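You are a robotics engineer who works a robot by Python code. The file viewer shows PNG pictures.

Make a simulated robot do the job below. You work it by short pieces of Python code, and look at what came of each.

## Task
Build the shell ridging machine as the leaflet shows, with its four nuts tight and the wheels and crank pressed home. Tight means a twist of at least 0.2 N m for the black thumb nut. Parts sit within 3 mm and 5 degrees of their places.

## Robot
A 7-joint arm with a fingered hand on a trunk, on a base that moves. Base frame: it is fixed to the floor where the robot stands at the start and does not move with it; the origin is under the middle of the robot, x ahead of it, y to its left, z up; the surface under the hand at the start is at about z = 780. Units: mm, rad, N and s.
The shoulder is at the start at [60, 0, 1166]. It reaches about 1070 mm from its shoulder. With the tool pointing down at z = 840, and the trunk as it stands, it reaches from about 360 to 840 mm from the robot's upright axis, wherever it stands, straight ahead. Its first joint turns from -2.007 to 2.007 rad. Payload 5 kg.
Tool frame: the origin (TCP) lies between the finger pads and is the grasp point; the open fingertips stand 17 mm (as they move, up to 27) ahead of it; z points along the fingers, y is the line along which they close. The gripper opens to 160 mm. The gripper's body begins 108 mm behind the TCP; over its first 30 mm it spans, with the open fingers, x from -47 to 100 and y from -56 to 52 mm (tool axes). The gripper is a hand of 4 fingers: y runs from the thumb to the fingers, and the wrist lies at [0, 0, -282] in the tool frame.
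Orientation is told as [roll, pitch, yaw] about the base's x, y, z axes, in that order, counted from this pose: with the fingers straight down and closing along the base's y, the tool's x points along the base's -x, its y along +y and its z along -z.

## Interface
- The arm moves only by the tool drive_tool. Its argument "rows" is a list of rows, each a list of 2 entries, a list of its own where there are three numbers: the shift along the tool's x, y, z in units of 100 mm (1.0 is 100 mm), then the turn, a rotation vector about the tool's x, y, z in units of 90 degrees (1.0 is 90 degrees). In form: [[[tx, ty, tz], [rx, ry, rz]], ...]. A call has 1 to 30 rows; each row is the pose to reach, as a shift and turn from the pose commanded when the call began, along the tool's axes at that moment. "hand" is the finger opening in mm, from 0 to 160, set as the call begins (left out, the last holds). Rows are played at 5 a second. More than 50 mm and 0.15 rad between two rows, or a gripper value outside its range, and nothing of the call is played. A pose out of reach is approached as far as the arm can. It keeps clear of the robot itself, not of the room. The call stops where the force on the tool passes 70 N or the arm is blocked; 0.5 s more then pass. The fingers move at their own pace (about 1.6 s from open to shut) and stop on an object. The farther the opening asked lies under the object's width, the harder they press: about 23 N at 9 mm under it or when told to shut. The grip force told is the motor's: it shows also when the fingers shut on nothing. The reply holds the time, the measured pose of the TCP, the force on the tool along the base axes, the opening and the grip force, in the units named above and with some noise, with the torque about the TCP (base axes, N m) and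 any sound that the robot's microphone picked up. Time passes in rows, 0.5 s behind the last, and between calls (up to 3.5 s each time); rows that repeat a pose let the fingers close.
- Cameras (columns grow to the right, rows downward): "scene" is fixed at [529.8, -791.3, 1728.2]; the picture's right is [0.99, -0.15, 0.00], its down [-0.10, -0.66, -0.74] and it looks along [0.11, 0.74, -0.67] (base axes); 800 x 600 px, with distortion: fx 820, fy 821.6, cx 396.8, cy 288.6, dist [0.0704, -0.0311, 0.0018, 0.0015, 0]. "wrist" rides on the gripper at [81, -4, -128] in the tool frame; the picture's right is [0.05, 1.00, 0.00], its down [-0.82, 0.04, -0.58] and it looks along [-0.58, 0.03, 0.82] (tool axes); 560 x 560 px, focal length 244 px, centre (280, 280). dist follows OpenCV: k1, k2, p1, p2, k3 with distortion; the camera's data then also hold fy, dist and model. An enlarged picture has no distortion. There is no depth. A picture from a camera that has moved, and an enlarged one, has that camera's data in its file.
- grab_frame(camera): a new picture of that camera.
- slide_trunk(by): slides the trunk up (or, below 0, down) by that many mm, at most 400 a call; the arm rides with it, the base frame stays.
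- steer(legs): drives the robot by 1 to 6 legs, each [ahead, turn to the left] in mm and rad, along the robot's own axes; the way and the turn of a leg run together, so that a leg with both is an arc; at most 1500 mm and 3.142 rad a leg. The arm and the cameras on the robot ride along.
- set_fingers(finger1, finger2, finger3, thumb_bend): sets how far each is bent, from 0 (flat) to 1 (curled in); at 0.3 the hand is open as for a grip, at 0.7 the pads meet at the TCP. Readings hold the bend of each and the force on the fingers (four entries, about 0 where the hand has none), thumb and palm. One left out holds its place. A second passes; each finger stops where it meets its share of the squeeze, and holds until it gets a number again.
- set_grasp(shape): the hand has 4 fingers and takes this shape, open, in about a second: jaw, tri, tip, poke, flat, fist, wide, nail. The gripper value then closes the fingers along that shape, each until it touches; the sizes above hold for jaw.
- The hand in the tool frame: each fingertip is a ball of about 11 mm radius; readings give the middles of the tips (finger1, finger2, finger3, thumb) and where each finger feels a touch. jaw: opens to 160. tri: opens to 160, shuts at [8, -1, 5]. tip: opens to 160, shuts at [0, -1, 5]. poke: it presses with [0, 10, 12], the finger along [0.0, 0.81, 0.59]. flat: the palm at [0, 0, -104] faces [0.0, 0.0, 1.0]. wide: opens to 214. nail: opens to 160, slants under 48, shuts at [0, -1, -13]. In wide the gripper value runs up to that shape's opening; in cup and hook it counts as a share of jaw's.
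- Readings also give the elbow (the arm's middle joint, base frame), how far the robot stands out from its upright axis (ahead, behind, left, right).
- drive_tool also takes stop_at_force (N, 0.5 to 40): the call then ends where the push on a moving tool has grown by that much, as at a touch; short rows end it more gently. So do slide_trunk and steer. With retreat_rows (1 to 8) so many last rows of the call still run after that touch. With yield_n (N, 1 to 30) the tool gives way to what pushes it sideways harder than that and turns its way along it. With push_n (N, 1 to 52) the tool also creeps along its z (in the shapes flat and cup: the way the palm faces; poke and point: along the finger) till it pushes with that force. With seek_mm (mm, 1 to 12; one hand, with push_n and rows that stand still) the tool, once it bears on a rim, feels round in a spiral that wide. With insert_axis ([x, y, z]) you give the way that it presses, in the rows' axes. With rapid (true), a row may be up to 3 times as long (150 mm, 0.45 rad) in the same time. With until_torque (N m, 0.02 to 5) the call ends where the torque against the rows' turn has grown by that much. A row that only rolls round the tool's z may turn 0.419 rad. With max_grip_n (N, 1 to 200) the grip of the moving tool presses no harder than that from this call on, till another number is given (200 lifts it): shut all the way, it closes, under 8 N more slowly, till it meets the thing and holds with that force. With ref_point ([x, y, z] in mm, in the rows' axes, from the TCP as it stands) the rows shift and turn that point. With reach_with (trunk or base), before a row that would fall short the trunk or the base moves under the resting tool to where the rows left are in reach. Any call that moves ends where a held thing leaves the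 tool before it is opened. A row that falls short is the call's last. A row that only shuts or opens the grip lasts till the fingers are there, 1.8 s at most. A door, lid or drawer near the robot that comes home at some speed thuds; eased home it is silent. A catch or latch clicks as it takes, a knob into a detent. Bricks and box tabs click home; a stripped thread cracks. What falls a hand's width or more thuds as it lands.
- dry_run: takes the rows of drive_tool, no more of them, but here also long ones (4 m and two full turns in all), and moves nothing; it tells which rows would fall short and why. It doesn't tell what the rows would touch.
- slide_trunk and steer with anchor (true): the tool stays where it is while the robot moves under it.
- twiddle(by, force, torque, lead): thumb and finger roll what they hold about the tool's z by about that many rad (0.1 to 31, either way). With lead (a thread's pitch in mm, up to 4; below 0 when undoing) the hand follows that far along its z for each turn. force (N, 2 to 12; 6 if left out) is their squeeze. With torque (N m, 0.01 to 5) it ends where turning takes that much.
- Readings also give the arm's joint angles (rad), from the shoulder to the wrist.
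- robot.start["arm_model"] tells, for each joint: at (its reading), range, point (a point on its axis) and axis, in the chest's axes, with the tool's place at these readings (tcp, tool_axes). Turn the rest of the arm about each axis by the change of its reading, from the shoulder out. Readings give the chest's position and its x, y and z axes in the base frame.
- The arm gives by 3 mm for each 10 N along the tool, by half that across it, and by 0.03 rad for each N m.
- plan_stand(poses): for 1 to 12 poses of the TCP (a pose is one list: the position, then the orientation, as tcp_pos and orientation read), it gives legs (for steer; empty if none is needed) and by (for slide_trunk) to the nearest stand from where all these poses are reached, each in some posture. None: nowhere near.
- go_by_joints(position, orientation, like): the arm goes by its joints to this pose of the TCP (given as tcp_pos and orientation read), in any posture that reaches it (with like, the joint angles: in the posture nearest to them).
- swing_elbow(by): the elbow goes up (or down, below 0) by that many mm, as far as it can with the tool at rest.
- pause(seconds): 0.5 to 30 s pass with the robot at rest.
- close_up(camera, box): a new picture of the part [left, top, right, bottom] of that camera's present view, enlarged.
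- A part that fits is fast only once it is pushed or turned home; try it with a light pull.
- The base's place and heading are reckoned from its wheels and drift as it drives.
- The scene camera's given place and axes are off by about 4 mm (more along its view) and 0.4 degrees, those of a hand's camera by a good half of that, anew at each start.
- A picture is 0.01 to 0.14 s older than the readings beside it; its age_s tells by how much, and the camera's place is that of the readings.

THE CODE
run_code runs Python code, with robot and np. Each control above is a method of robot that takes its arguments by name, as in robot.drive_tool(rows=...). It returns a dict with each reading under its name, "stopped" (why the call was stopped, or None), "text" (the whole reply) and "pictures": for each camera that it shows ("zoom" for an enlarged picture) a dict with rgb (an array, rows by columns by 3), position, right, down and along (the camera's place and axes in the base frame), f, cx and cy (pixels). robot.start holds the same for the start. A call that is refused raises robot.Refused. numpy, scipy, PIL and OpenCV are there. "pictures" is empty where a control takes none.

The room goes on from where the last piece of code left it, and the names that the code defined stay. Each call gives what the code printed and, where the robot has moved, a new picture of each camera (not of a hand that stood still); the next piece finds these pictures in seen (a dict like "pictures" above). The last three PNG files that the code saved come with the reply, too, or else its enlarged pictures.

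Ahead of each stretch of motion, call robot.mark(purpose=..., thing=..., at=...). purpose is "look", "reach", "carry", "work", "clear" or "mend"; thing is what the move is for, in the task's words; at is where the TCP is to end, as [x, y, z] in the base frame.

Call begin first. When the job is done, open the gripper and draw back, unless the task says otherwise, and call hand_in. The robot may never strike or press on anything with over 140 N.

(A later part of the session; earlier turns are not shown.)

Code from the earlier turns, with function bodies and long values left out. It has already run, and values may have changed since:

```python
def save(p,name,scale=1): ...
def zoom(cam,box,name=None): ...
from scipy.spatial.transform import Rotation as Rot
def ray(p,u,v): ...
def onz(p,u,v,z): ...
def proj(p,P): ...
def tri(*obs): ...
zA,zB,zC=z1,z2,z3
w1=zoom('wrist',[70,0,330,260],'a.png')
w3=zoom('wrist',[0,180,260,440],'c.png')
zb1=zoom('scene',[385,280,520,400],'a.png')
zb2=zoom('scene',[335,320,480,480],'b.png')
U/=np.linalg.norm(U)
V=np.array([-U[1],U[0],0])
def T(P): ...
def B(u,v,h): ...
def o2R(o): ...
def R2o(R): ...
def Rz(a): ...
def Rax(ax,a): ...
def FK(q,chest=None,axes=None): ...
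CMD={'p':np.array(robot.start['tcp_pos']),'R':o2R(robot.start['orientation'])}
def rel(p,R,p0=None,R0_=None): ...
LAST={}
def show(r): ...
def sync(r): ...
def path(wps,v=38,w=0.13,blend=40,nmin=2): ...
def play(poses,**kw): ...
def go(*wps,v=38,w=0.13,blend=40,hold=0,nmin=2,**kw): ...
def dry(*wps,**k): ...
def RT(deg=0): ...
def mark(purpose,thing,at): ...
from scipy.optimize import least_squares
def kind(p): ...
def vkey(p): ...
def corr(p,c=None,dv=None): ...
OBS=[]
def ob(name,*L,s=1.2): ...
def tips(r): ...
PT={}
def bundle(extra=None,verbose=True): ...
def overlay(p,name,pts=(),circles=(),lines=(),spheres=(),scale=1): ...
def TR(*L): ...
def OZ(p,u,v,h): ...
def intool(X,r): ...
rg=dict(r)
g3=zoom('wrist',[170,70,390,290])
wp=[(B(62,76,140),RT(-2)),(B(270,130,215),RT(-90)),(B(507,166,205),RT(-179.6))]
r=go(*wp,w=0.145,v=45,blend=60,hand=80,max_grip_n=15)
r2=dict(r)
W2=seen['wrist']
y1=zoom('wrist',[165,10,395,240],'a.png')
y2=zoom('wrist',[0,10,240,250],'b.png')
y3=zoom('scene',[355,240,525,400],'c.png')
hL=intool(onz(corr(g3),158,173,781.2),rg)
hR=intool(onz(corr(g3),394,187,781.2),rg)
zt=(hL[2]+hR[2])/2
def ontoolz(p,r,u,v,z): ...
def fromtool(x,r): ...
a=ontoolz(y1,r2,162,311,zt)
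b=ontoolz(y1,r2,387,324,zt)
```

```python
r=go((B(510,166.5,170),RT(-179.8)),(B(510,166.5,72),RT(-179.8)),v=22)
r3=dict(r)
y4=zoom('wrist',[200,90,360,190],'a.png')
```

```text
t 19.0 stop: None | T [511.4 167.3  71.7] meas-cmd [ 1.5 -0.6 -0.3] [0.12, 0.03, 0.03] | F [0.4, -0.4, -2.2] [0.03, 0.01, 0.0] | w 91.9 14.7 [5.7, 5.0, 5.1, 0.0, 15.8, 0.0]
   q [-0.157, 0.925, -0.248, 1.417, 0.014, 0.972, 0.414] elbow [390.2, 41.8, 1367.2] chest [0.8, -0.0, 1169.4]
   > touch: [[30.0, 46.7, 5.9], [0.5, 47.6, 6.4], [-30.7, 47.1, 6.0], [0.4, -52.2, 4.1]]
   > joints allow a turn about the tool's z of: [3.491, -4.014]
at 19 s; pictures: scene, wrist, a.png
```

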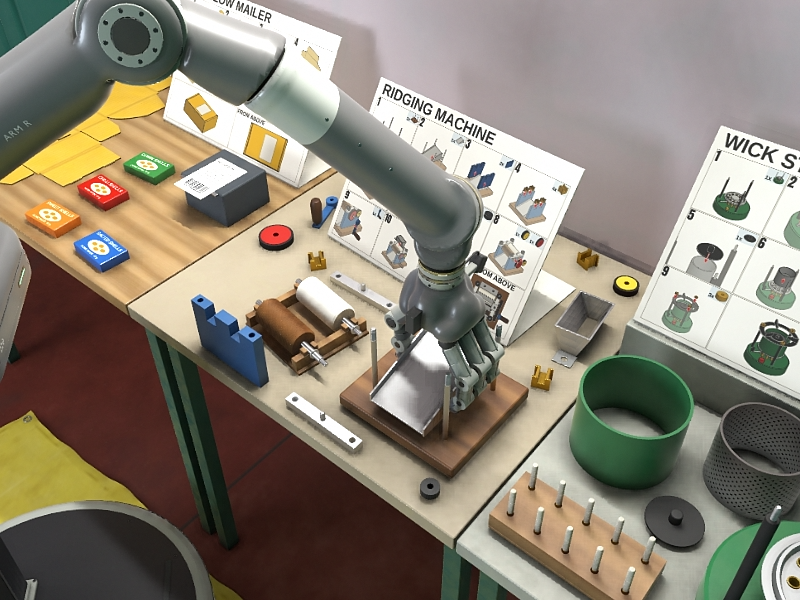

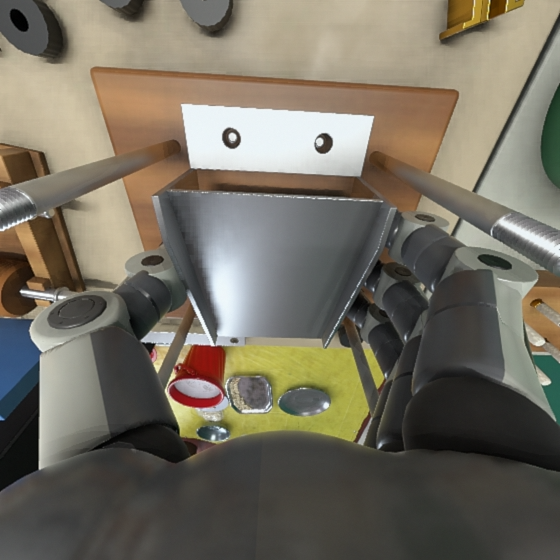

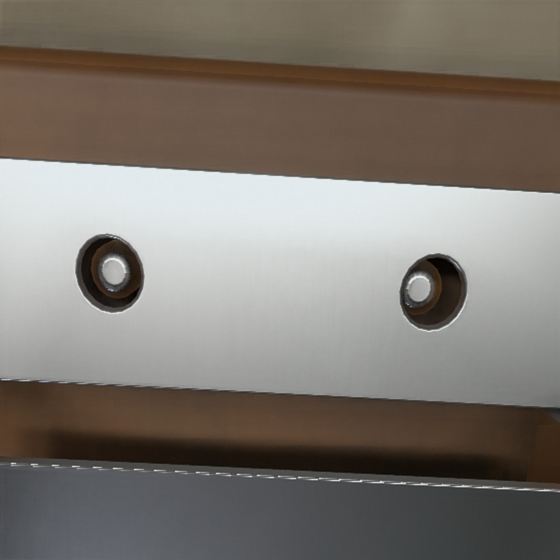

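```python
a=T(fromtool(ontoolz(y4,r3,110,273,zt),r3));b=T(fromtool(ontoolz(y4,r3,433,291,zt),r3))
pa,e1=TR((y4,114,270),(zb1,378,358));pb,e2=TR((y4,418,288),(zb1,512,436));print(a,b,T(pa),T(pb),e1,e2)
d=(T(pa)+T(pb)-a-b)/2;print(d)
def dT(du=0,dv=0,dh=0): return CMD['p']+du*U+dv*V+np.array([0,0,dh])
p1=dT(d[0],d[1],-5)
r=go((p1,None),(p1+[0,0,-24],None),v=4,blend=2,stop_at_force=5)
```

```text
[480.9 232.6  46.6] [531.2 233.2  46.5] [480.6 232.5  37.7] [530.7 232.9  37.1] [0.56, 0.56] [0.54, 0.54]
[-0.4 -0.2 -9.2]
t 21.2 stop: stopped in row 8: the force on the tool changed by as much as was asked; the commanded pose now lies on the row's line, as far along as the tool got | T [510.2 167.   52.7] meas-cmd [0. 0. 0.] [0.0, 0.0, 0.0] | F [0.1, 0.6, -1.2] [0.0, -0.02, 0.02] | w 91.9 14.5 [5.8, 5.2, 5.2, 0.0, 16.1, 0.0]
   q [-0.152, 0.955, -0.241, 1.415, 0.028, 0.937, 0.421] elbow [393.5, 43.4, 1358.2] chest [0.5, -0.0, 1169.3]
   > touch: [[30.1, 46.9, 6.4], [-0.4, 47.3, 5.8], [-30.4, 46.8, 5.6], [0.0, -51.9, 3.2]]
   > joints allow a turn about the tool's z of: [3.491, -4.014]
   > stopped in row 8: the force on the tool changed by as much as was asked; the commanded pose now lies on the row's line, as far along as the tool got
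at 21 s; pictures: scene, wrist
```

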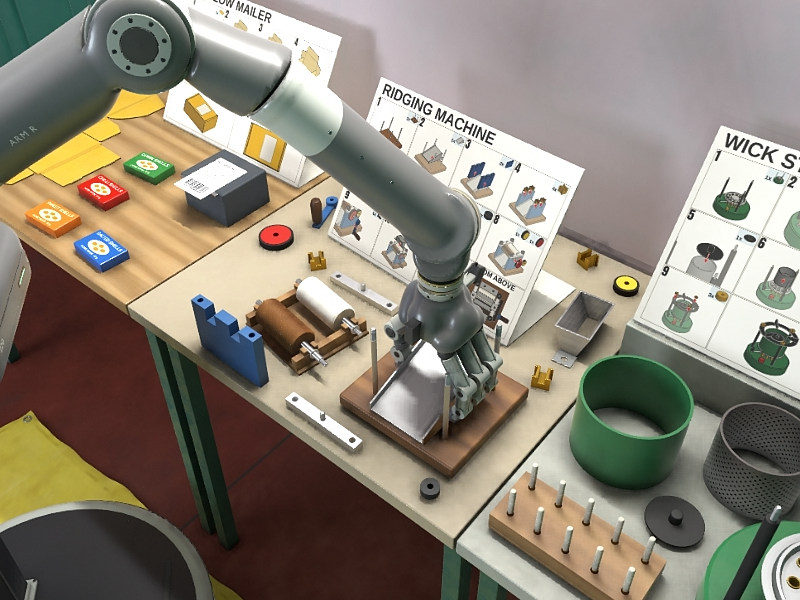

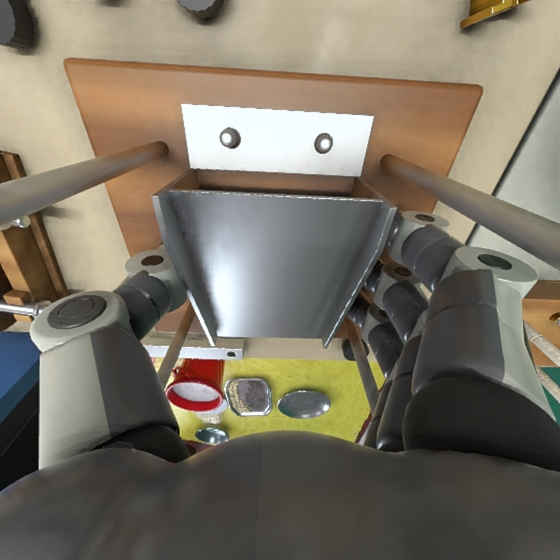

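```python
r4=dict(LAST)
y5=zoom('scene',[355,350,485,450],'a.png')
y6=zoom('wrist',[140,90,420,230],'b.png')
print(T(TR((y6,48,185),(zb1,260,348))[0]),T(TR((y6,490,210),(zb1,602,550))[0]))
```

```text
[434.4 238.2   4.3] [565.9 238.6   7.8]
at 21 s; pictures: a.png, b.png
```

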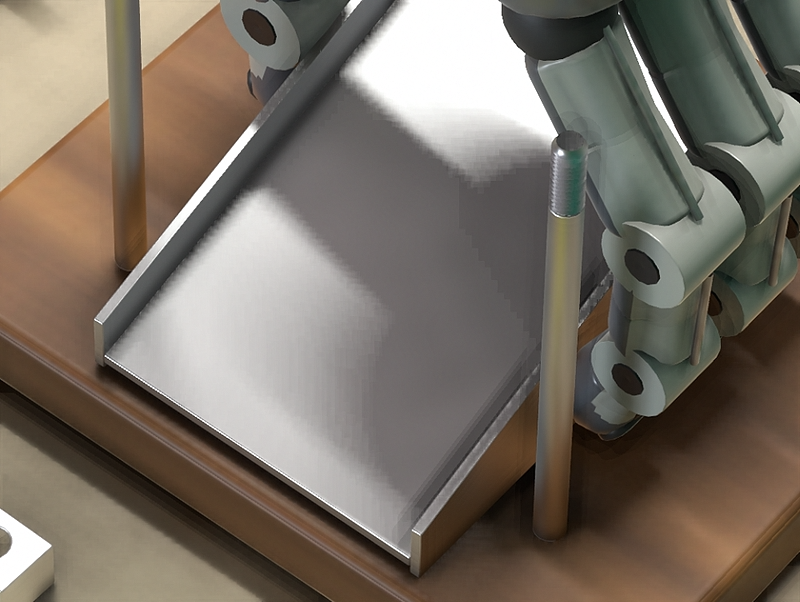

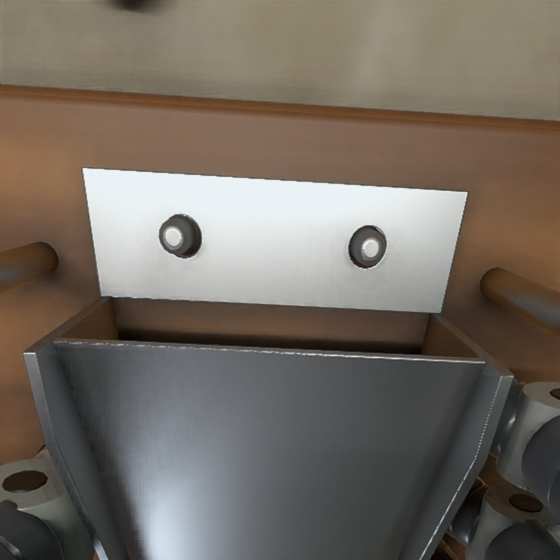

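```python
for L in [((y6,42,260),(zb1,260,346)),((y6,497,285),(zb1,602,548))]:
    X,e=TR(*L);print(T(X),e)
# rod foot heights from verticality
for n,(p,u,v) in dict(rodBL=(zb1,260,346),rodBR=(zb1,602,548),rodFR=(y5,551,529)).items():
    o,d=ray(corr(p),u,v);t=(PT[n][:2]-o[:2])@d[:2]/(d[:2]@d[:2]);print(n,T(o+d*t))
print('chute low corners',OZ(y5,414,576,25),OZ(y5,98,365,25))
pz=zoom('scene',[180,285,280,395],'a.png')
```

```text
[442.1 222.5  26.2] [1.42, 1.42]
[570.6 223.7  23.9] [0.96, 0.96]
rodBL [442.2 224.3  23.6]
rodBR [570.7 225.3  22.9]
rodFR [571.9 108.7  23.8]
chute low corners [556.7  77.2  25. ] [459.9  77.1  25. ]
at 21 s; pictures: a.png
```

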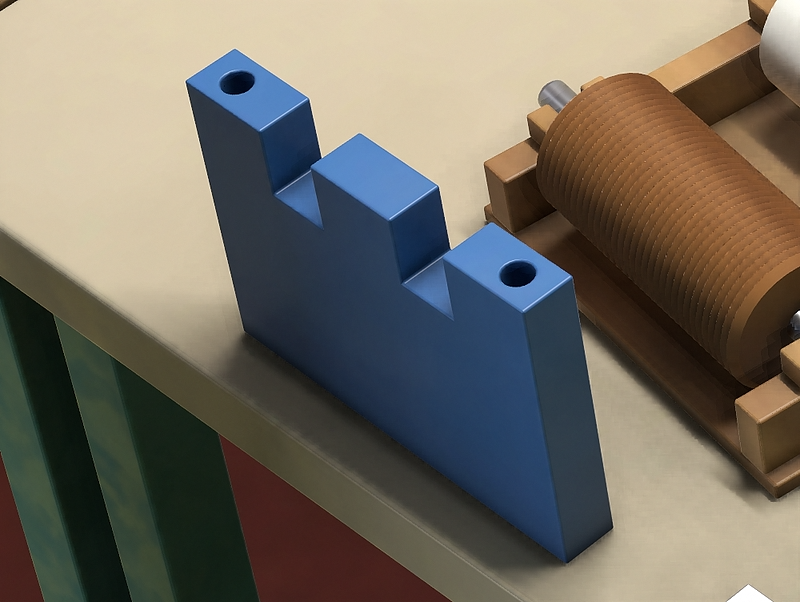

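```python
for uv in [(187,81),(235,49),(309,97),(262,130),(312,166),(360,133),(439,186),(390,220),(443,255),(492,222),(573,278),(524,311),(237,82),(518,273)]: print(uv,OZ(pz,*uv,98))
def onplane(p,u,v,P0,n):
    o,d=ray(corr(p),u,v);return o+d*((np.array(P0)-o)@n)/(d@n)
for uv in [(274,194),(324,228),(403,283),(454,319),(245,331),(567,562)]: print(uv,T(onplane(pz,*uv,B(218,19,0),V+0.008*U)))
```

```text
(187, 81) [148.3  19.7  98. ]
(235, 49) [148.1  36.9  98. ]
(309, 97) [179.5  37.3  98. ]
(262, 130) [179.9  20.2  98. ]
(312, 166) [201.6  19.6  98. ]
(360, 133) [201.6  36.7  98. ]
(439, 186) [234.2  36.7  98. ]
(390, 220) [234.1  19.3  98. ]
(443, 255) [255.2  19.6  98. ]
(492, 222) [255.7  36.5  98. ]
(573, 278) [288.2  36.   98. ]
(524, 311) [287.4  19.3  98. ]
(237, 82) [159.3  28.4  98. ]
(518, 273) [275.6  27.8  98. ]
(274, 194) [180.3  19.3  74.4]
(324, 228) [201.8  19.1  74.9]
(403, 283) [235.   18.9  75. ]
(454, 319) [255.9  18.7  74.8]
(245, 331) [148.4  19.6  -1.2]
(567, 562) [288.3  18.4   0.1]
at 21 s; pictures: none, as the robot has not moved
```

```python
mark('clear','chute',B(510,167,190))
p=CMD['p'].copy()
r=play([(p,CMD['R'])]*2+path([(B(510,166.5,195),None)],v=35),hand=112)
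mark('reach','side plate',B(217.7,28,74))
r=go((B(330,90,215),RT(-125)),(B(217.7,27,140),RT(-90.4)),hand=52,v=42,w=0.145,blend=70)
r5=dict(r);print(r['fingertips'])
q1=zoom('wrist',[190,60,410,340],'a.png')
q2=zoom('scene',[355,310,515,460],'b.png')
```

```text
t 24.6 stop: None | T [508.1 167.  196. ] meas-cmd [-0.9  1.7  1. ] [0.09, 0.08, 0.0] | F [-0.5, -0.1, -0.1] [0.02, 0.0, -0.04] | w 111.0 0.1 [0.0, 0.0, 0.0, 0.0, 0.0, 0.1]
   q [-0.185, 0.745, -0.29, 1.398, -0.103, 1.211, 0.368] elbow [347.9, 42.4, 1426.8] chest [0.6, -0.0, 1169.4]
   > joints allow a turn about the tool's z of: [4.014, -3.84]
t 27.5 stop: None | T [217.6  28.7 142.9] meas-cmd [1.3 1.2 2.9] [-0.22, 0.26, -0.11] | F [1.3, 0.2, -0.4] [-0.01, -0.01, -0.01] | w 52.8 0.0 [0.0, 0.1, 0.0, 0.0, 0.0, 0.1]
   q [-0.276, 0.281, 0.082, 2.356, -0.204, 0.593, -0.459] elbow [199.0, 42.7, 1528.0] chest [0.6, 0.1, 1169.4]
   > joints allow a turn about the tool's z of: [5.411, -3.142]
[[29.9, 35.8, 5.8], [0.9, 36.0, 6.2], [-29.7, 36.9, 6.2], [-0.6, -39.0, 3.6]]
at 28 s; pictures: scene, wrist, a.png, b.png
```

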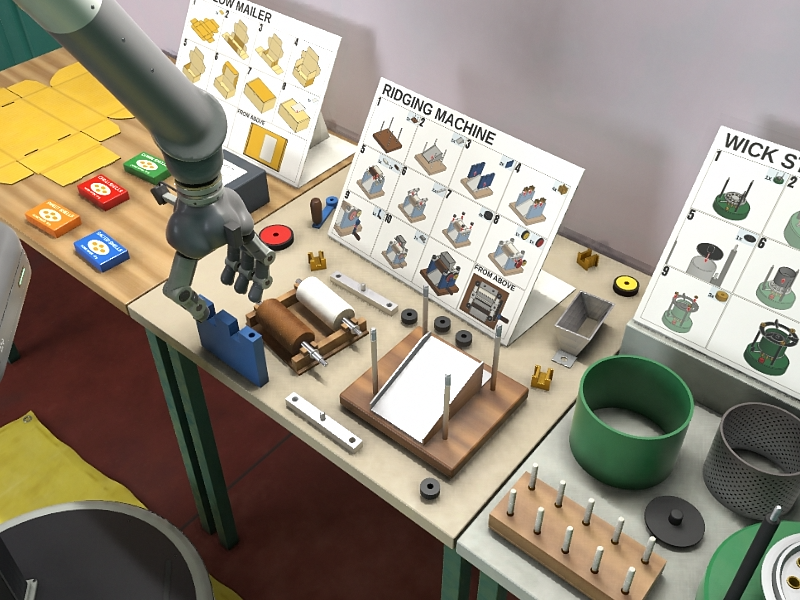

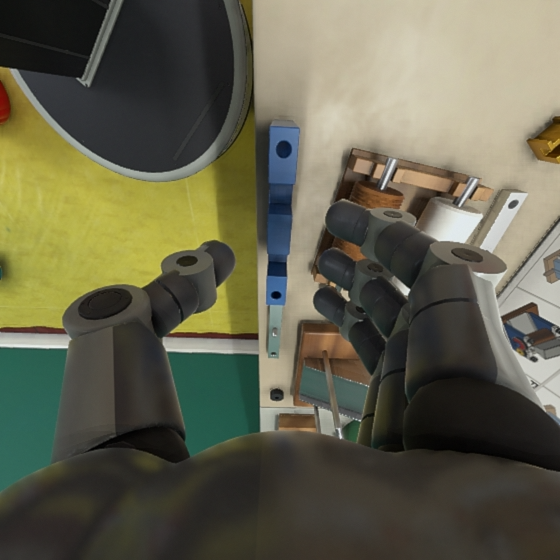

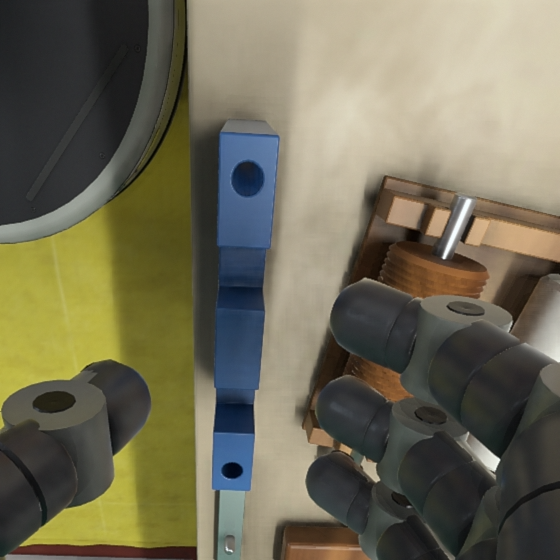

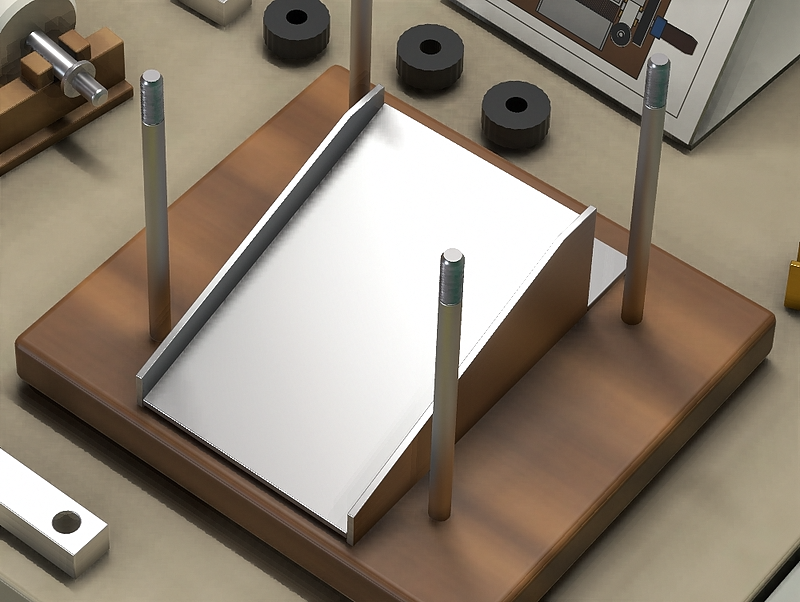

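```python
print(OZ(q1,247,179,98),OZ(q1,232,470,98))
ob('plateH1',(q1,247,179),(pz,237,82));ob('plateH2',(q1,232,470),(pz,518,273))
print('chute',OZ(q2,349,545,23.5),OZ(q2,139,408,23.5),'rods',OZ(q2,152,76,155.8),OZ(q2,453,255,155.8),OZ(q2,659,60,155.8))
r=go((B(217.7,28,72),RT(-90.4)),v=22)
r=go((CMD['p'],None),hand=8,max_grip_n=20,hold=2)
rg=dict(r);print(r['fingertips'])
q3=zoom('wrist',[190,0,410,300],'a.png')
q4=zoom('scene',[170,240,300,400],'b.png')
```

```text
[158.6  27.6  98. ] [274.4  27.1  98. ]
chute [556.1  78.   23.5] [460.4  76.8  23.5] rods [443.5 107.9 155.8] [571.6 108.7 155.8] [570.6 224.7 155.8]
t 29.1 stop: None | T [218.7  28.9  73.3] meas-cmd [ 1.3 -0.2  1.3] [-0.17, 0.46, -0.16] | F [0.0, 0.4, -0.6] [0.01, 0.06, 0.01] | w 52.8 0.0 [0.0, 0.0, 0.0, 0.1, 0.1, 0.1]
   q [-0.298, 0.471, 0.058, 2.351, -0.183, 0.38, -0.368] elbow [260.3, 62.4, 1492.2] chest [0.6, -0.0, 1169.4]
   > joints allow a turn about the tool's z of: [4.887, -3.316]
t 31.1 stop: None | T [218.8  29.1  73.3] meas-cmd [ 1.5 -0.1  1.3] [-0.19, 0.22, -0.17] | F [0.7, 0.4, 0.1] [0.01, -0.04, -0.02] | w 18.3 20.2 [4.7, 5.1, 5.2, 0.0, 14.9, 0.0]
   q [-0.298, 0.469, 0.059, 2.353, -0.182, 0.377, -0.368] elbow [258.6, 64.2, 1491.6] chest [0.5, 0.1, 1169.4]
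   > mean force: [0.01, 0.03, 0.12]
   > touch: [[29.7, 9.2, 4.6], [0.0, 9.3, 5.4], [-30.2, 9.2, 4.7], [-0.4, -8.5, 3.9]]
   > joints allow a turn about the tool's z of: [4.887, -3.316]
[[29.4, 16.8, 4.7], [-0.4, 17.8, 6.1], [-30.3, 17.8, 5.1], [-0.8, -17.3, 2.9]]
at 31 s; pictures: scene, wrist, a.png, b.png
```

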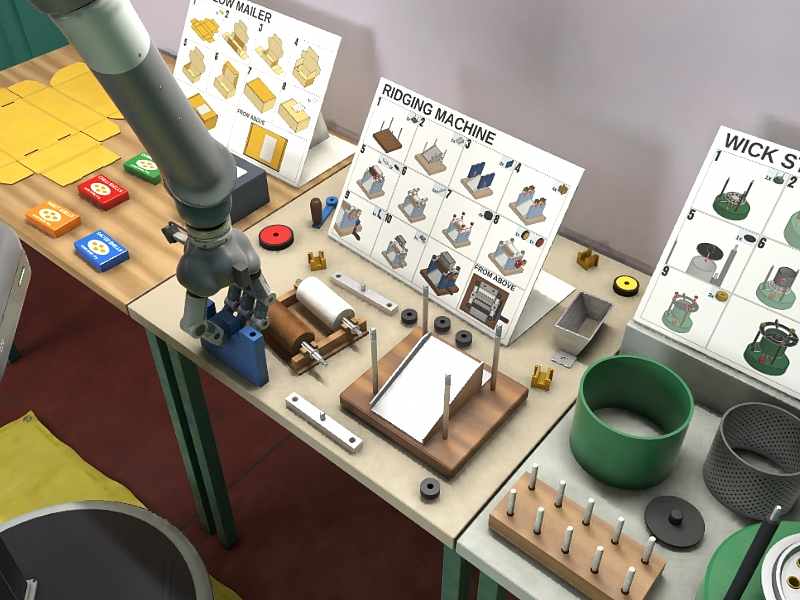

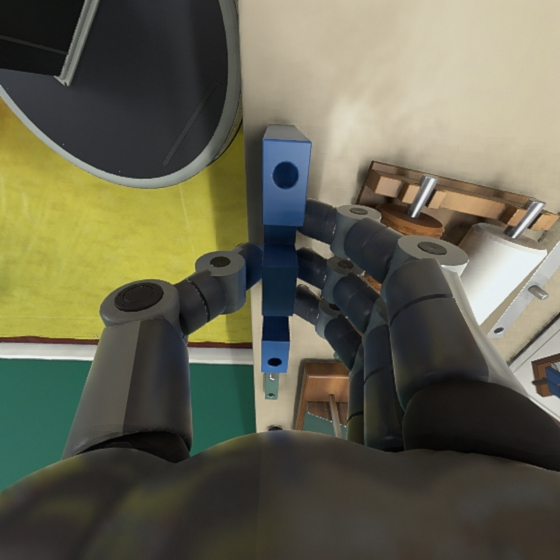

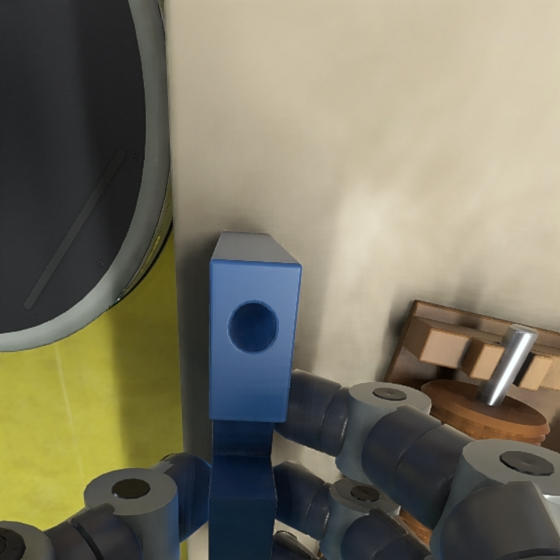

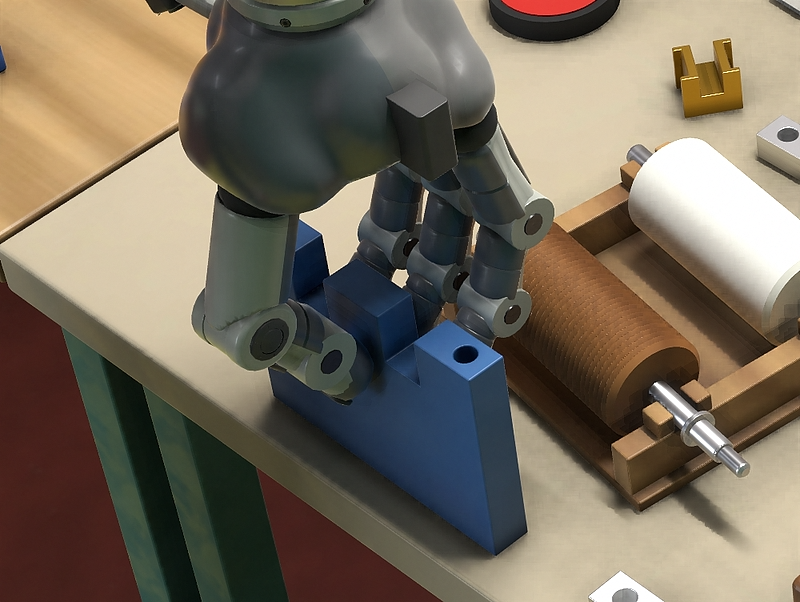

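```python
mark('carry','side plate',B(442.6,166.2,98))
wp=[(B(218,30,190),RT(-90)),(B(320,100,262),RT(-35)),(B(442.6,166,262),RT(0.6)),(B(442.6,166.5,243),None)]
dry(*wp,w=0.145,v=42,blend=50)
r=go(*wp,w=0.145,v=42,blend=50,hold=1)
r6=dict(r)
q5=zoom('wrist',[190,90,390,400],'a.png')
q6=zoom('scene',[345,205,475,345],'b.png')
```

```text
17 every row is in reach

t 34.9 stop: None | T [442.5 170.2 243.8] meas-cmd [2.7 2.6 0.8] [-0.3, 0.34, 0.16] | F [0.3, -0.6, -5.6] [0.02, -0.04, 0.02] | w 17.2 19.7 [5.0, 4.8, 4.9, 0.1, 14.3, 0.0]
   q [0.094, 0.592, 0.255, 1.522, -0.511, 1.241, -2.438] elbow [307.9, -10.0, 1465.9] chest [0.9, 0.1, 1169.4]
   > touch: [[30.8, 9.2, 4.8], [-0.3, 9.4, 4.5], [-30.4, 8.7, 4.8], [0.7, -9.4, 3.2]]
   > joints allow a turn about the tool's z of: [6.283, -0.698]
at 35 s; pictures: scene, wrist, a.png, b.png
```

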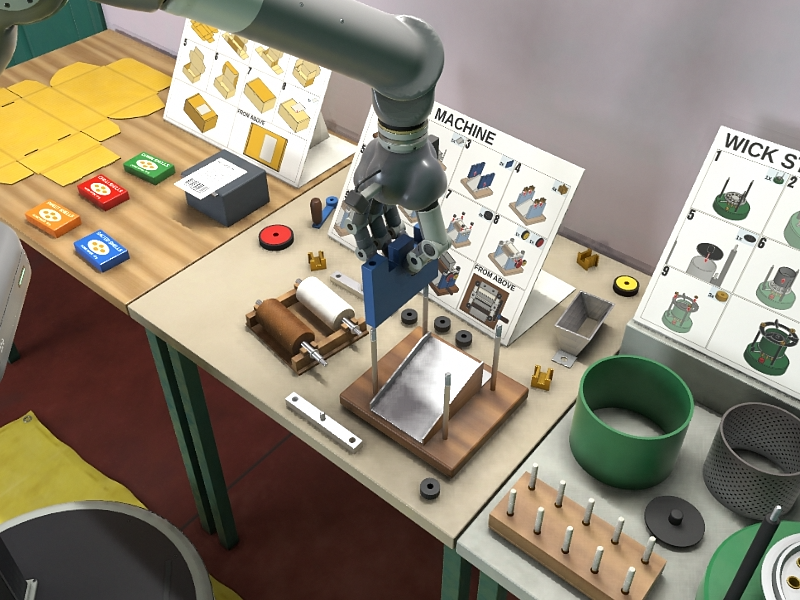

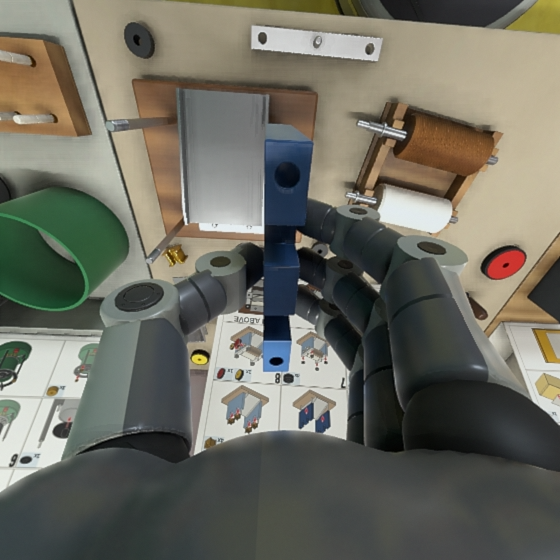

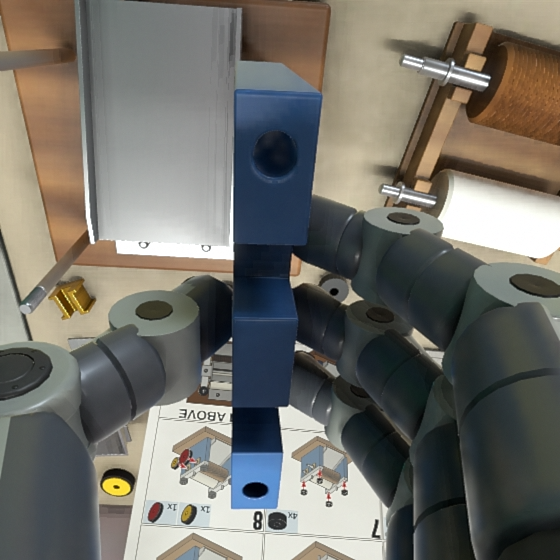

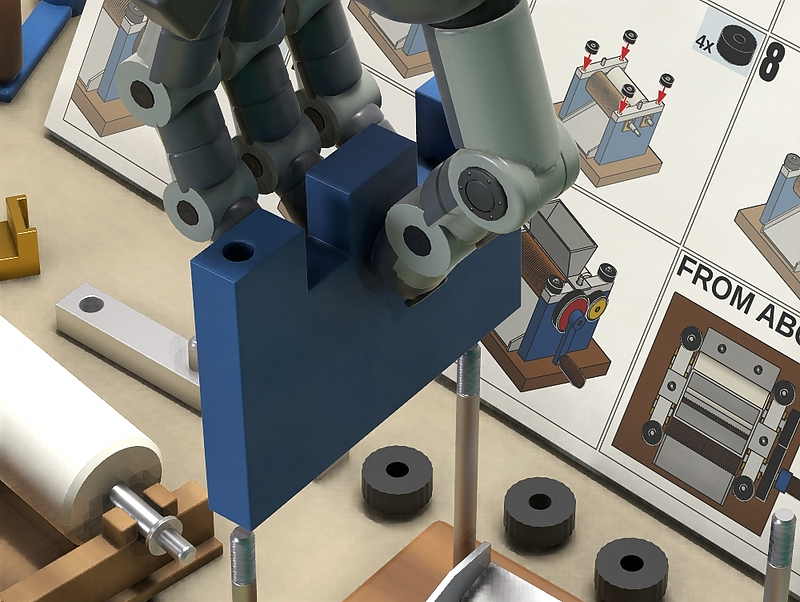

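```python
MT=np.stack([U,V,[0,0,1.]],1)
def fitpose(obs,c0,yaw0=0,prior=None,R0_=None):
    # obs: (model point, picture, u, v); returns centre (base), R (model->base)
    cams=[corr(o[1]) for o in obs];Rb=Rz(np.radians(yaw0))@MT if R0_ is None else R0_
    def res(x):
        R=Rot.from_rotvec(MT@x[3:]).as_matrix()@Rb
        out=np.ravel([proj(c,c0+MT@x[:3]+R@np.array(o[0],float))-o[2:4] for c,o in zip(cams,obs)])
        if prior is not None: out=np.r_[out,x/np.array(prior)]
        return out
    s=least_squares(res,np.zeros(6),loss='soft_l1',f_scale=1.5,x_scale=[1,1,1,.01,.01,.01]);x=s.x
    R=Rot.from_rotvec(MT@x[3:]).as_matrix()@Rb;c=c0+MT@x[:3]
    print('fit',T(c),'rot about U,V,Z deg',np.round(np.degrees(x[3:]),2).tolist(),'res',np.linalg.norm(res(x)[:2*len(obs)].reshape(-1,2),axis=1))
    return c,R
H=99.5;t_=8.8
O=[((-t_,-70,H),q6,191,259),((t_,-70,H),q6,237,284),((-t_,-70,0),q6,210,510),((t_,-70,0),q6,252,530),((t_,70,0),q6,521,306),((0,-58.25,H),q6,238,251),
((-t_,-16.2,H),q6,306,171),((t_,-16.2,H),q6,349,194),((-t_,16.2,H),q6,377,122),((t_,16.2,H),q6,417,144),
((t_,-70,H),q5,235,90),((-t_,-70,H),q5,322,92),((t_,-70,0),q5,240,61),((-t_,-70,0),q5,281,63),((0,-58.25,H),q5,274,155),((0,58.25,H),q5,255,490),((t_,70,H),q5,232,508),((-t_,70,H),q5,278,508)]
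c,R=fitpose(O,B(442.6,168,169))
print('bottom holes',T(c+R@[0,-58.25,0]),T(c+R@[0,58.25,0]))
print('rods',OZ(q6,241,534,155.8),T(PT['rodBL']),'BR by wrist',OZ(q5,25,310,155.8))
q7=zoom('wrist',[95,10,395,310],'a.png')
q8=zoom('wrist',[140,230,240,380],'b.png')
```

```text
fit [445.4 168.9 169.7] rot about U,V,Z deg [-0.56, -1.84, 1.33] res [2.6 2.2 2.2 1.2 1.3 3.8 3.2 4.7 1.9 3.  1.7 1.6 1.6 4.3 2.9 1.5 0.5 0.2]
bottom holes [446.7 110.7 170.3] [444.  227.1 169.1]
rods [443.5 106.9 155.8] [442.  224.2 156.1] BR by wrist [572.7 226.7 155.8]
at 35 s; pictures: a.png, b.png
```

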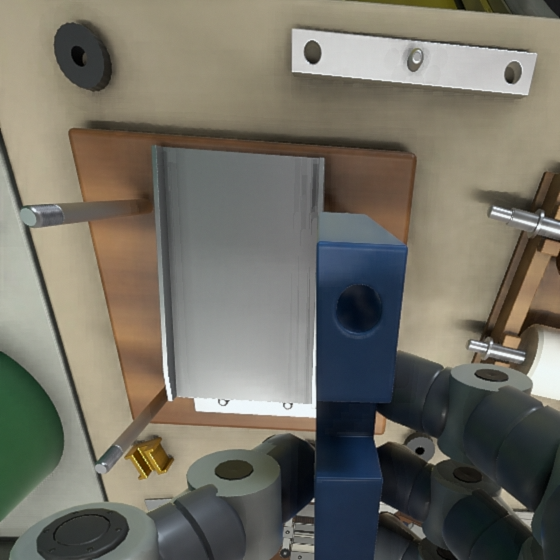

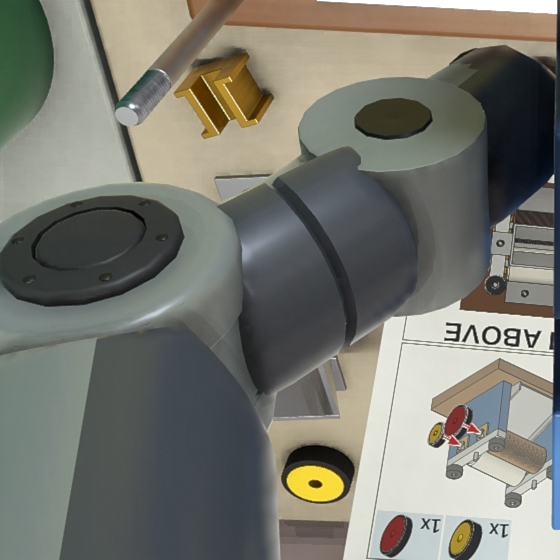

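```python
ob('nut4',(q7,79,56));ob('barF2',(q7,312,51));ob('barF1',(q7,513,72));ob('barFpin',(q7,416,55));ob('rodFR',(q7,26,217),(q2,453,255));ob('rodBR',(q7,101,468),(q8,126,116))
ob('yel',(q8,316,483),(zC,549,199));ob('brownTip',(q5,402,61),(zA,539,506),(w1,164,443),s=2);ob('whiteTip',(q5,382,190),s=2)
ob('p1hole',(q6,238,251),(q5,274,155),(q7,359,310));ob('p1a',(q6,237,284),(q5,235,90));ob('p1b',(q6,191,259),(q5,322,92));ob('p1c',(q6,252,530),(q5,240,61));ob('p1d',(q6,210,510),(q5,281,63))
ob('p1hole_t',(q3,253,326),(q1,247,179),s=30)
bundle()
c,R=fitpose(O,B(442.6,168,169))
print('bottom holes',T(c+R@[0,-58.25,0]),T(c+R@[0,58.25,0]))
print('rods',OZ(q6,241,534,155.8),T(PT['rodBL']))
def box(c,R,lo,hi):
    x0,y0,z0=lo;x1,y1,z1=hi;f=lambda *a:[c+R@np.array(p,float) for p in a]
    return [f((x0,y0,z),(x1,y0,z),(x1,y1,z),(x0,y1,z),(x0,y0,z)) for z in (z0,z1)]+[f((x,y,z0),(x,y,z1)) for x in (x0,x1) for y in (y0,y1)]
overlay(q6,'a.png',lines=box(c,R,(-t_,-70,0),(t_,70,H)));overlay(q5,'b.png',lines=box(c,R,(-t_,-70,0),(t_,70,H)),scale=1.4)
```

```text
cal {'s': array([-0.8,  0.6,  1.9,  2.4, -5.2,  3. ]), 'w': array([ 0.9, -0.6,  2.8, -1.9,  2.4, -0. ])} cost 22.43562302213828 views [[ 0.  -0.1  0.2  0.5  0.7 -0.6]
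 [-0.1  0.1  0.  -0.3 -0.1 -0. ]
 [-0.  -0.  -0.   0.  -0.  -0. ]
 [-0.   0.2 -0.2 -0.9 -0.6 -0.1]
 [ 0.1 -0.2  0.   0.2  0.3  0.7]
 [-0.  -0.1 -0.1  0.3 -0.1  0.1]]
barB1 [209.2 274.6  11.1] [0.3, 0.3]
barB2 [326.6 275.1  11.2] [0.7, 0.8, 0.3]
barBpin [268.2 274.5  24.4] [0.1, 0.2, 0.3]
barF1 [352.2  29.8  11. ] [0.3, 0.3, 0.4]
barF2 [469.1  28.8  10.8] [0.4, 0.5, 0.3]
barFpin [410.3  29.3  22.3] [1.0, 1.8, 1.6]
brownEnd [169.8 126.3  29.1] [0.4, 0.3]
brownTip [353.6  97.6  29.5] [0.6, 0.4, 0.3]
chFL [12.  49.4 -1.2] [0.2, 0.2]
chFR [110.5  49.5  -0.7] [0.2, 0.1]
chL [36.5 63.  -0.5] [0.6, 0.6, 0.6]
chR [86.7 62.8 -1.2] [0.0, 0.0]
crankhub [ 45.1 430.4  11.6] [0.3, 0.3, 0.2]
nut1 [367.2 278.1  12.3] [0.5, 1.4, 1.5, 0.3]
nut2 [420.  299.2  12. ] [0.5, 1.2, 0.4, 0.5, 0.7]
nut3 [466.5 295.5  12.1] [0.6, 0.7, 0.1]
nut4 [601.1  39.4  11.2] [0.1, 1.3, 0.7]
p1a [451.8 100.3 268.8] [0.6, 0.4]
p1b [434.4  99.4 269.7] [0.5, 0.3]
p1c [454.9  99.7 169.5] [1.2, 1.3]
p1d [438.5  98.9 168.6] [0.2, 0.2]
p1hole [442.7 111.8 269.4] [1.1, 0.7, 0.5]
p1hole_t [157.4  29.6 108.4] [0.1, 0.2]
plBL [147.4  37.4  96.5] [0.9, 0.3, 0.2]
plBot [148.1  37.   -4.6] [0.4, 0.2]
plFL [147.   20.   96.7] [0.7, 0.5, 0.3]
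plateH1 [158.9  28.3  97.3] [0.2, 0.1, 0.1, 0.2, 0.1]
plateH2 [275.5  27.6  97.2] [0.7, 0.9, 0.6, 0.6]
red [ 41.6 284.8  11.5] [0.2, 0.2, 0.5, 0.5]
rodBL [442.7 224.4 155.8] [0.3, 0.3, 0.0]
rodBR [571.5 225.4 155.4] [0.1, 0.4, 0.9, 0.5, 0.6]
rodFR [572.6 108.8 155.5] [0.4, 1.1, 1.2, 0.4]
tip0 [ -6.3  96.1 115.3] [0.9]
tip1 [ -7.  126.  115.1] [0.5]
tip2 [ -6.6 156.2 115.5] [0.6]
whiteTip [350.  179.4  30.6] [0.6, 0.2, 0.3, 1.0]
yel [601.7 579.   10.1] [0.5, 0.4]
fit [445.6 169.2 169.2] rot about U,V,Z deg [-0.52, -2.28, 1.23] res [1.1 1.8 2.6 0.5 1.  1.6 1.9 2.2 4.4 1.2 0.5 1.6 3.2 1.5 1.6 1.2 0.4 0.8]
bottom holes [446.8 111.  169.8] [444.3 227.4 168.7]
rods [444.3 106.6 155.8] [442.7 224.4 155.8]
at 35 s; pictures: a.png, b.png
```

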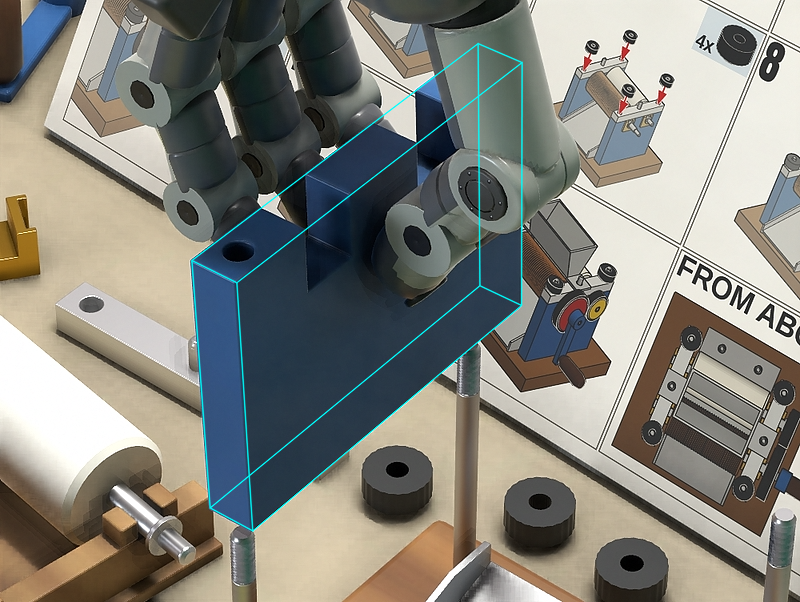

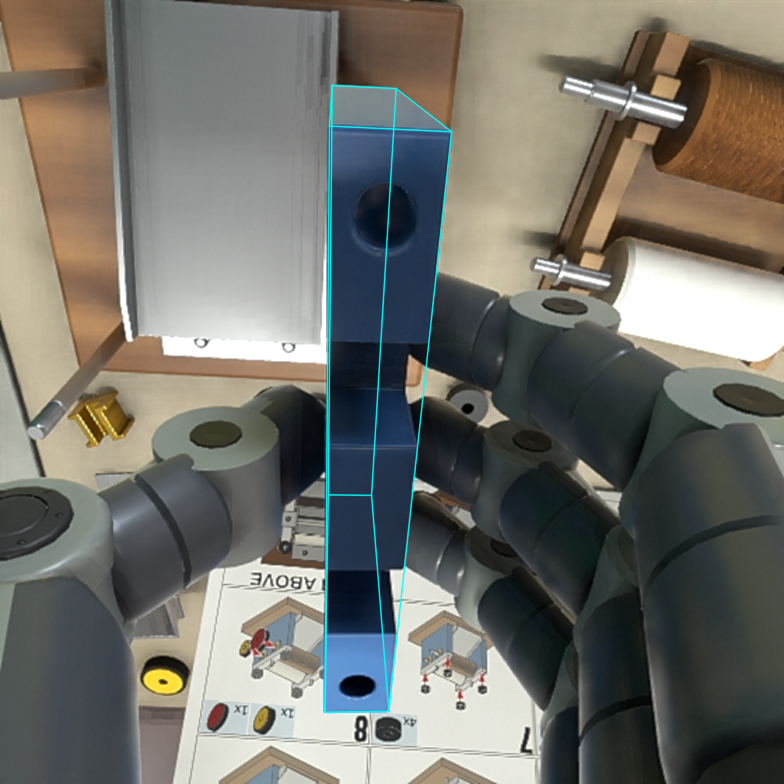

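```python
OBS[:]=[o for o in OBS if o[0]!='p1hole_t']
def meas(r=None):
    r=LAST if r is None else r;return np.array(r['tcp_pos']),o2R(r['orientation'])
HELD={}
def sethold(c,R,r=None):
    p,Rt=meas(r);HELD['c']=Rt.T@(c-p);HELD['R']=Rt.T@R
def heldnow(r=None):
    p,Rt=meas(r);return p+Rt@HELD['c'],Rt@HELD['R']
def tcp_for(c,R):
    Rt=R@HELD['R'].T;return c-Rt@HELD['c'],Rt
def cmd_for(p,R,k=1.0):
    pm,Rm=meas();dR=Rot.from_matrix(CMD['R']@Rm.T).as_rotvec()
    return p+k*(CMD['p']-pm),Rot.from_rotvec(k*dR).as_matrix()@R
def RM(yaw): return Rz(np.radians(yaw))@MT
def rep():
    c,R=heldnow();print('held',T(c),np.round(np.degrees(MT.T@Rot.from_matrix(R@MT.T).as_rotvec()),2).tolist())
sethold(c,R,r6)
r=go(cmd_for(*tcp_for(B(443.3,166.1,160),RM(0.6))),v=5,nmin=4,hold=1);rep()
c,R=heldnow()
q6=zoom('scene',[355,270,455,345]);overlay(q6,'a.png',lines=box(c,R,(-t_,-70,0),(t_,70,H)),circles=[(c+R@[0,s*58.25,0],[0,0,1],4.7) for s in (-1,1)])
```

```text
t 36.1 stop: None | T [442.9 163.2 235.3] meas-cmd [0.1 0.5 1.4] [-0.33, -0.05, 0.21] | F [0.4, 0.1, -6.6] [-0.01, -0.03, 0.03] | w 17.8 20.2 [5.1, 4.8, 5.3, 0.0, 15.2, 0.0]
   q [0.127, 0.6, 0.267, 1.534, -0.475, 1.223, -2.461] elbow [306.7, -20.4, 1463.7] chest [0.9, 0.1, 1169.4]
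   > touch: [[29.8, 9.3, 5.0], [-0.3, 8.5, 5.0], [-30.4, 8.9, 4.5], [0.0, -9.2, 2.9]]
   > joints allow a turn about the tool's z of: [6.283, -0.698]
held [443.5 163.1 160.6] [0.28, -0.27, 0.64]
at 36 s; pictures: scene, wrist, a.png
```

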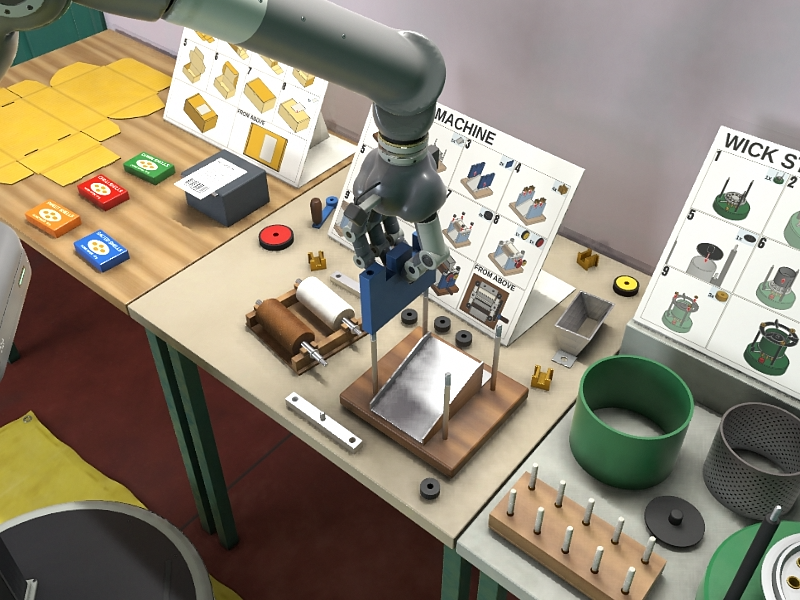

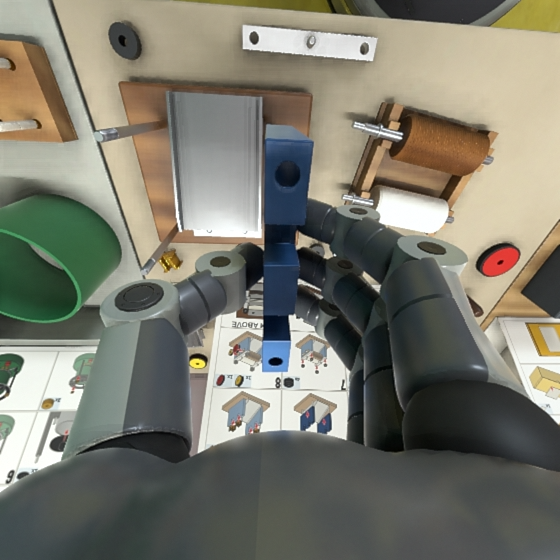

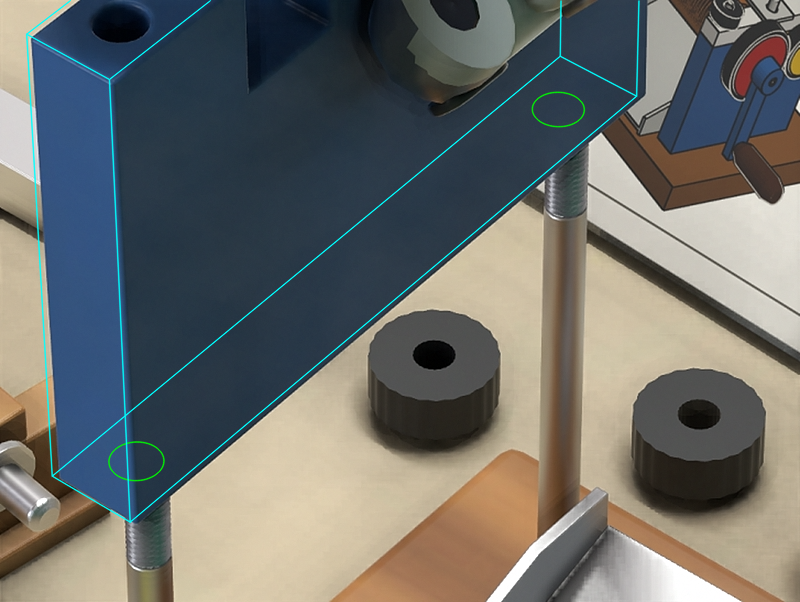

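```python
r=go((dT(-0.3,2.0,-1),None),v=5,nmin=2,hold=1);rep()
c,R=heldnow()
q6=zoom('scene',[355,270,455,345]);overlay(q6,'a.png',lines=box(c,R,(-t_,-70,0),(t_,70,H))+[[B(443.9,107.7,130),B(443.9,107.7,156)],[B(442.7,224.4,130),B(442.7,224.4,156)]],circles=[(c+R@[0,s*58.25,0],[0,0,1],4.7) for s in (-1,1)])
```

```text
t 37.2 stop: None | T [443.  165.4 233.3] meas-cmd [0.5 0.4 0.4] [-0.37, -0.01, 0.27] | F [-0.4, 0.2, -5.9] [0.0, -0.02, 0.0] | w 17.8 19.8 [5.1, 4.7, 5.3, 0.0, 15.1, 0.0]
   q [0.124, 0.606, 0.267, 1.532, -0.475, 1.223, -2.457] elbow [309.6, -19.2, 1463.4] chest [1.0, -0.0, 1169.4]
   > touch: [[29.9, 9.2, 4.6], [0.0, 10.0, 4.7], [-30.5, 9.3, 4.3], [0.2, -9.0, 2.6]]
   > joints allow a turn about the tool's z of: [6.283, -0.698]
held [443.5 165.3 158.6] [0.22, -0.27, 0.7]
at 37 s; pictures: scene, wrist, a.png
```

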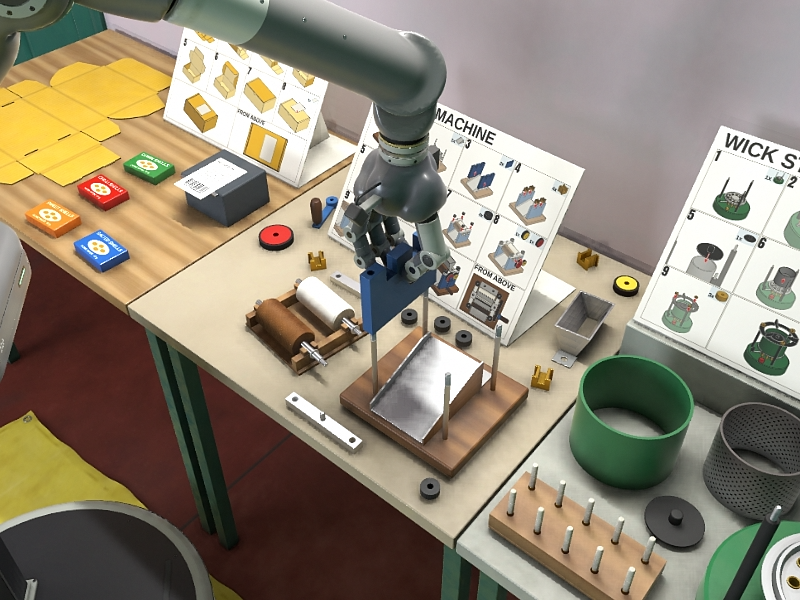

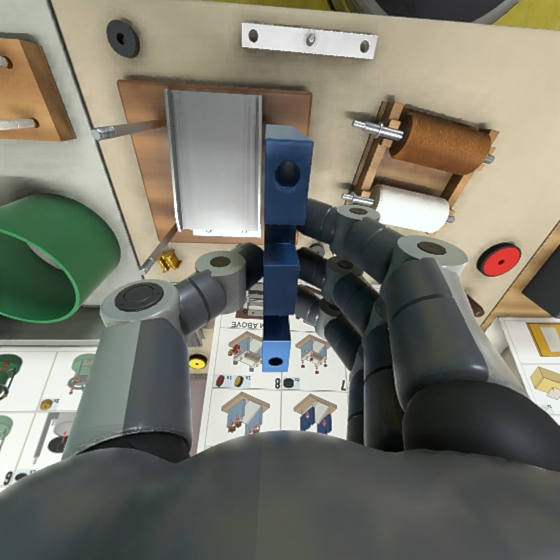

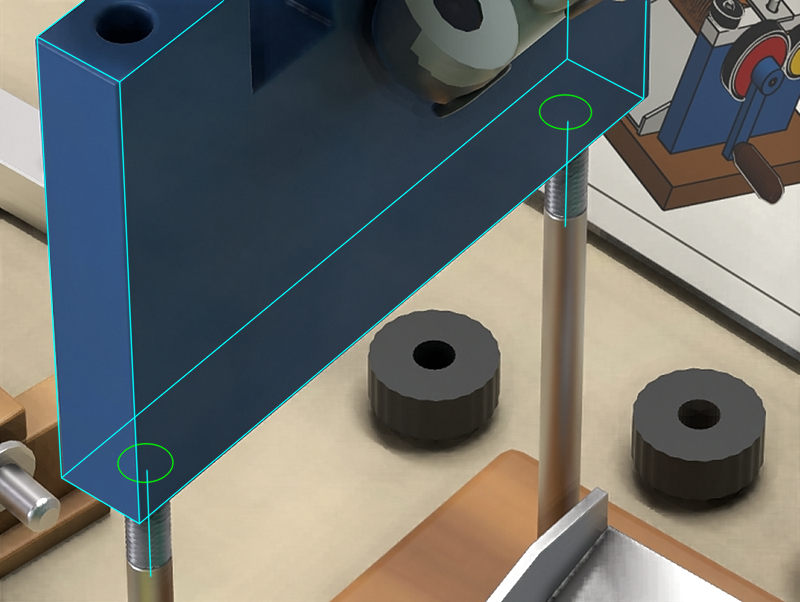

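```python
r=go((dT(-0.1,0.6,-2),None),(dT(-0.1,0.6,-140),None),v=6,blend=1,stop_at_force=10);rep()
```

```text
t 43.9 stop: stopped in row 26: the force on the tool changed by as much as was asked; the commanded pose now lies on the row's line, as far along as the tool got | T [443.8 166.5 100.5] meas-cmd [0. 0. 0.] [0.0, 0.0, 0.0] | F [-0.6, 0.4, -5.8] [0.0, 0.0, 0.0] | w 15.1 19.0 [5.1, 6.3, 5.0, 0.0, 15.6, 0.0]
   q [0.098, 0.796, 0.229, 1.581, -0.431, 0.937, -2.342] elbow [363.3, -17.3, 1410.1] chest [0.8, -0.0, 1169.2]
   > touch: [[29.7, 9.2, 5.4], [0.6, 8.9, 6.6], [-29.2, 9.1, 5.6], [0.5, -9.0, 3.9]]
   > joints allow a turn about the tool's z of: [6.283, -0.873]
   > stopped in row 26: the force on the tool changed by as much as was asked; the commanded pose now lies on the row's line, as far along as the tool got
held [444.3 166.4  25.8] [0.22, -0.22, 0.53]
at 44 s; pictures: scene, wrist
```

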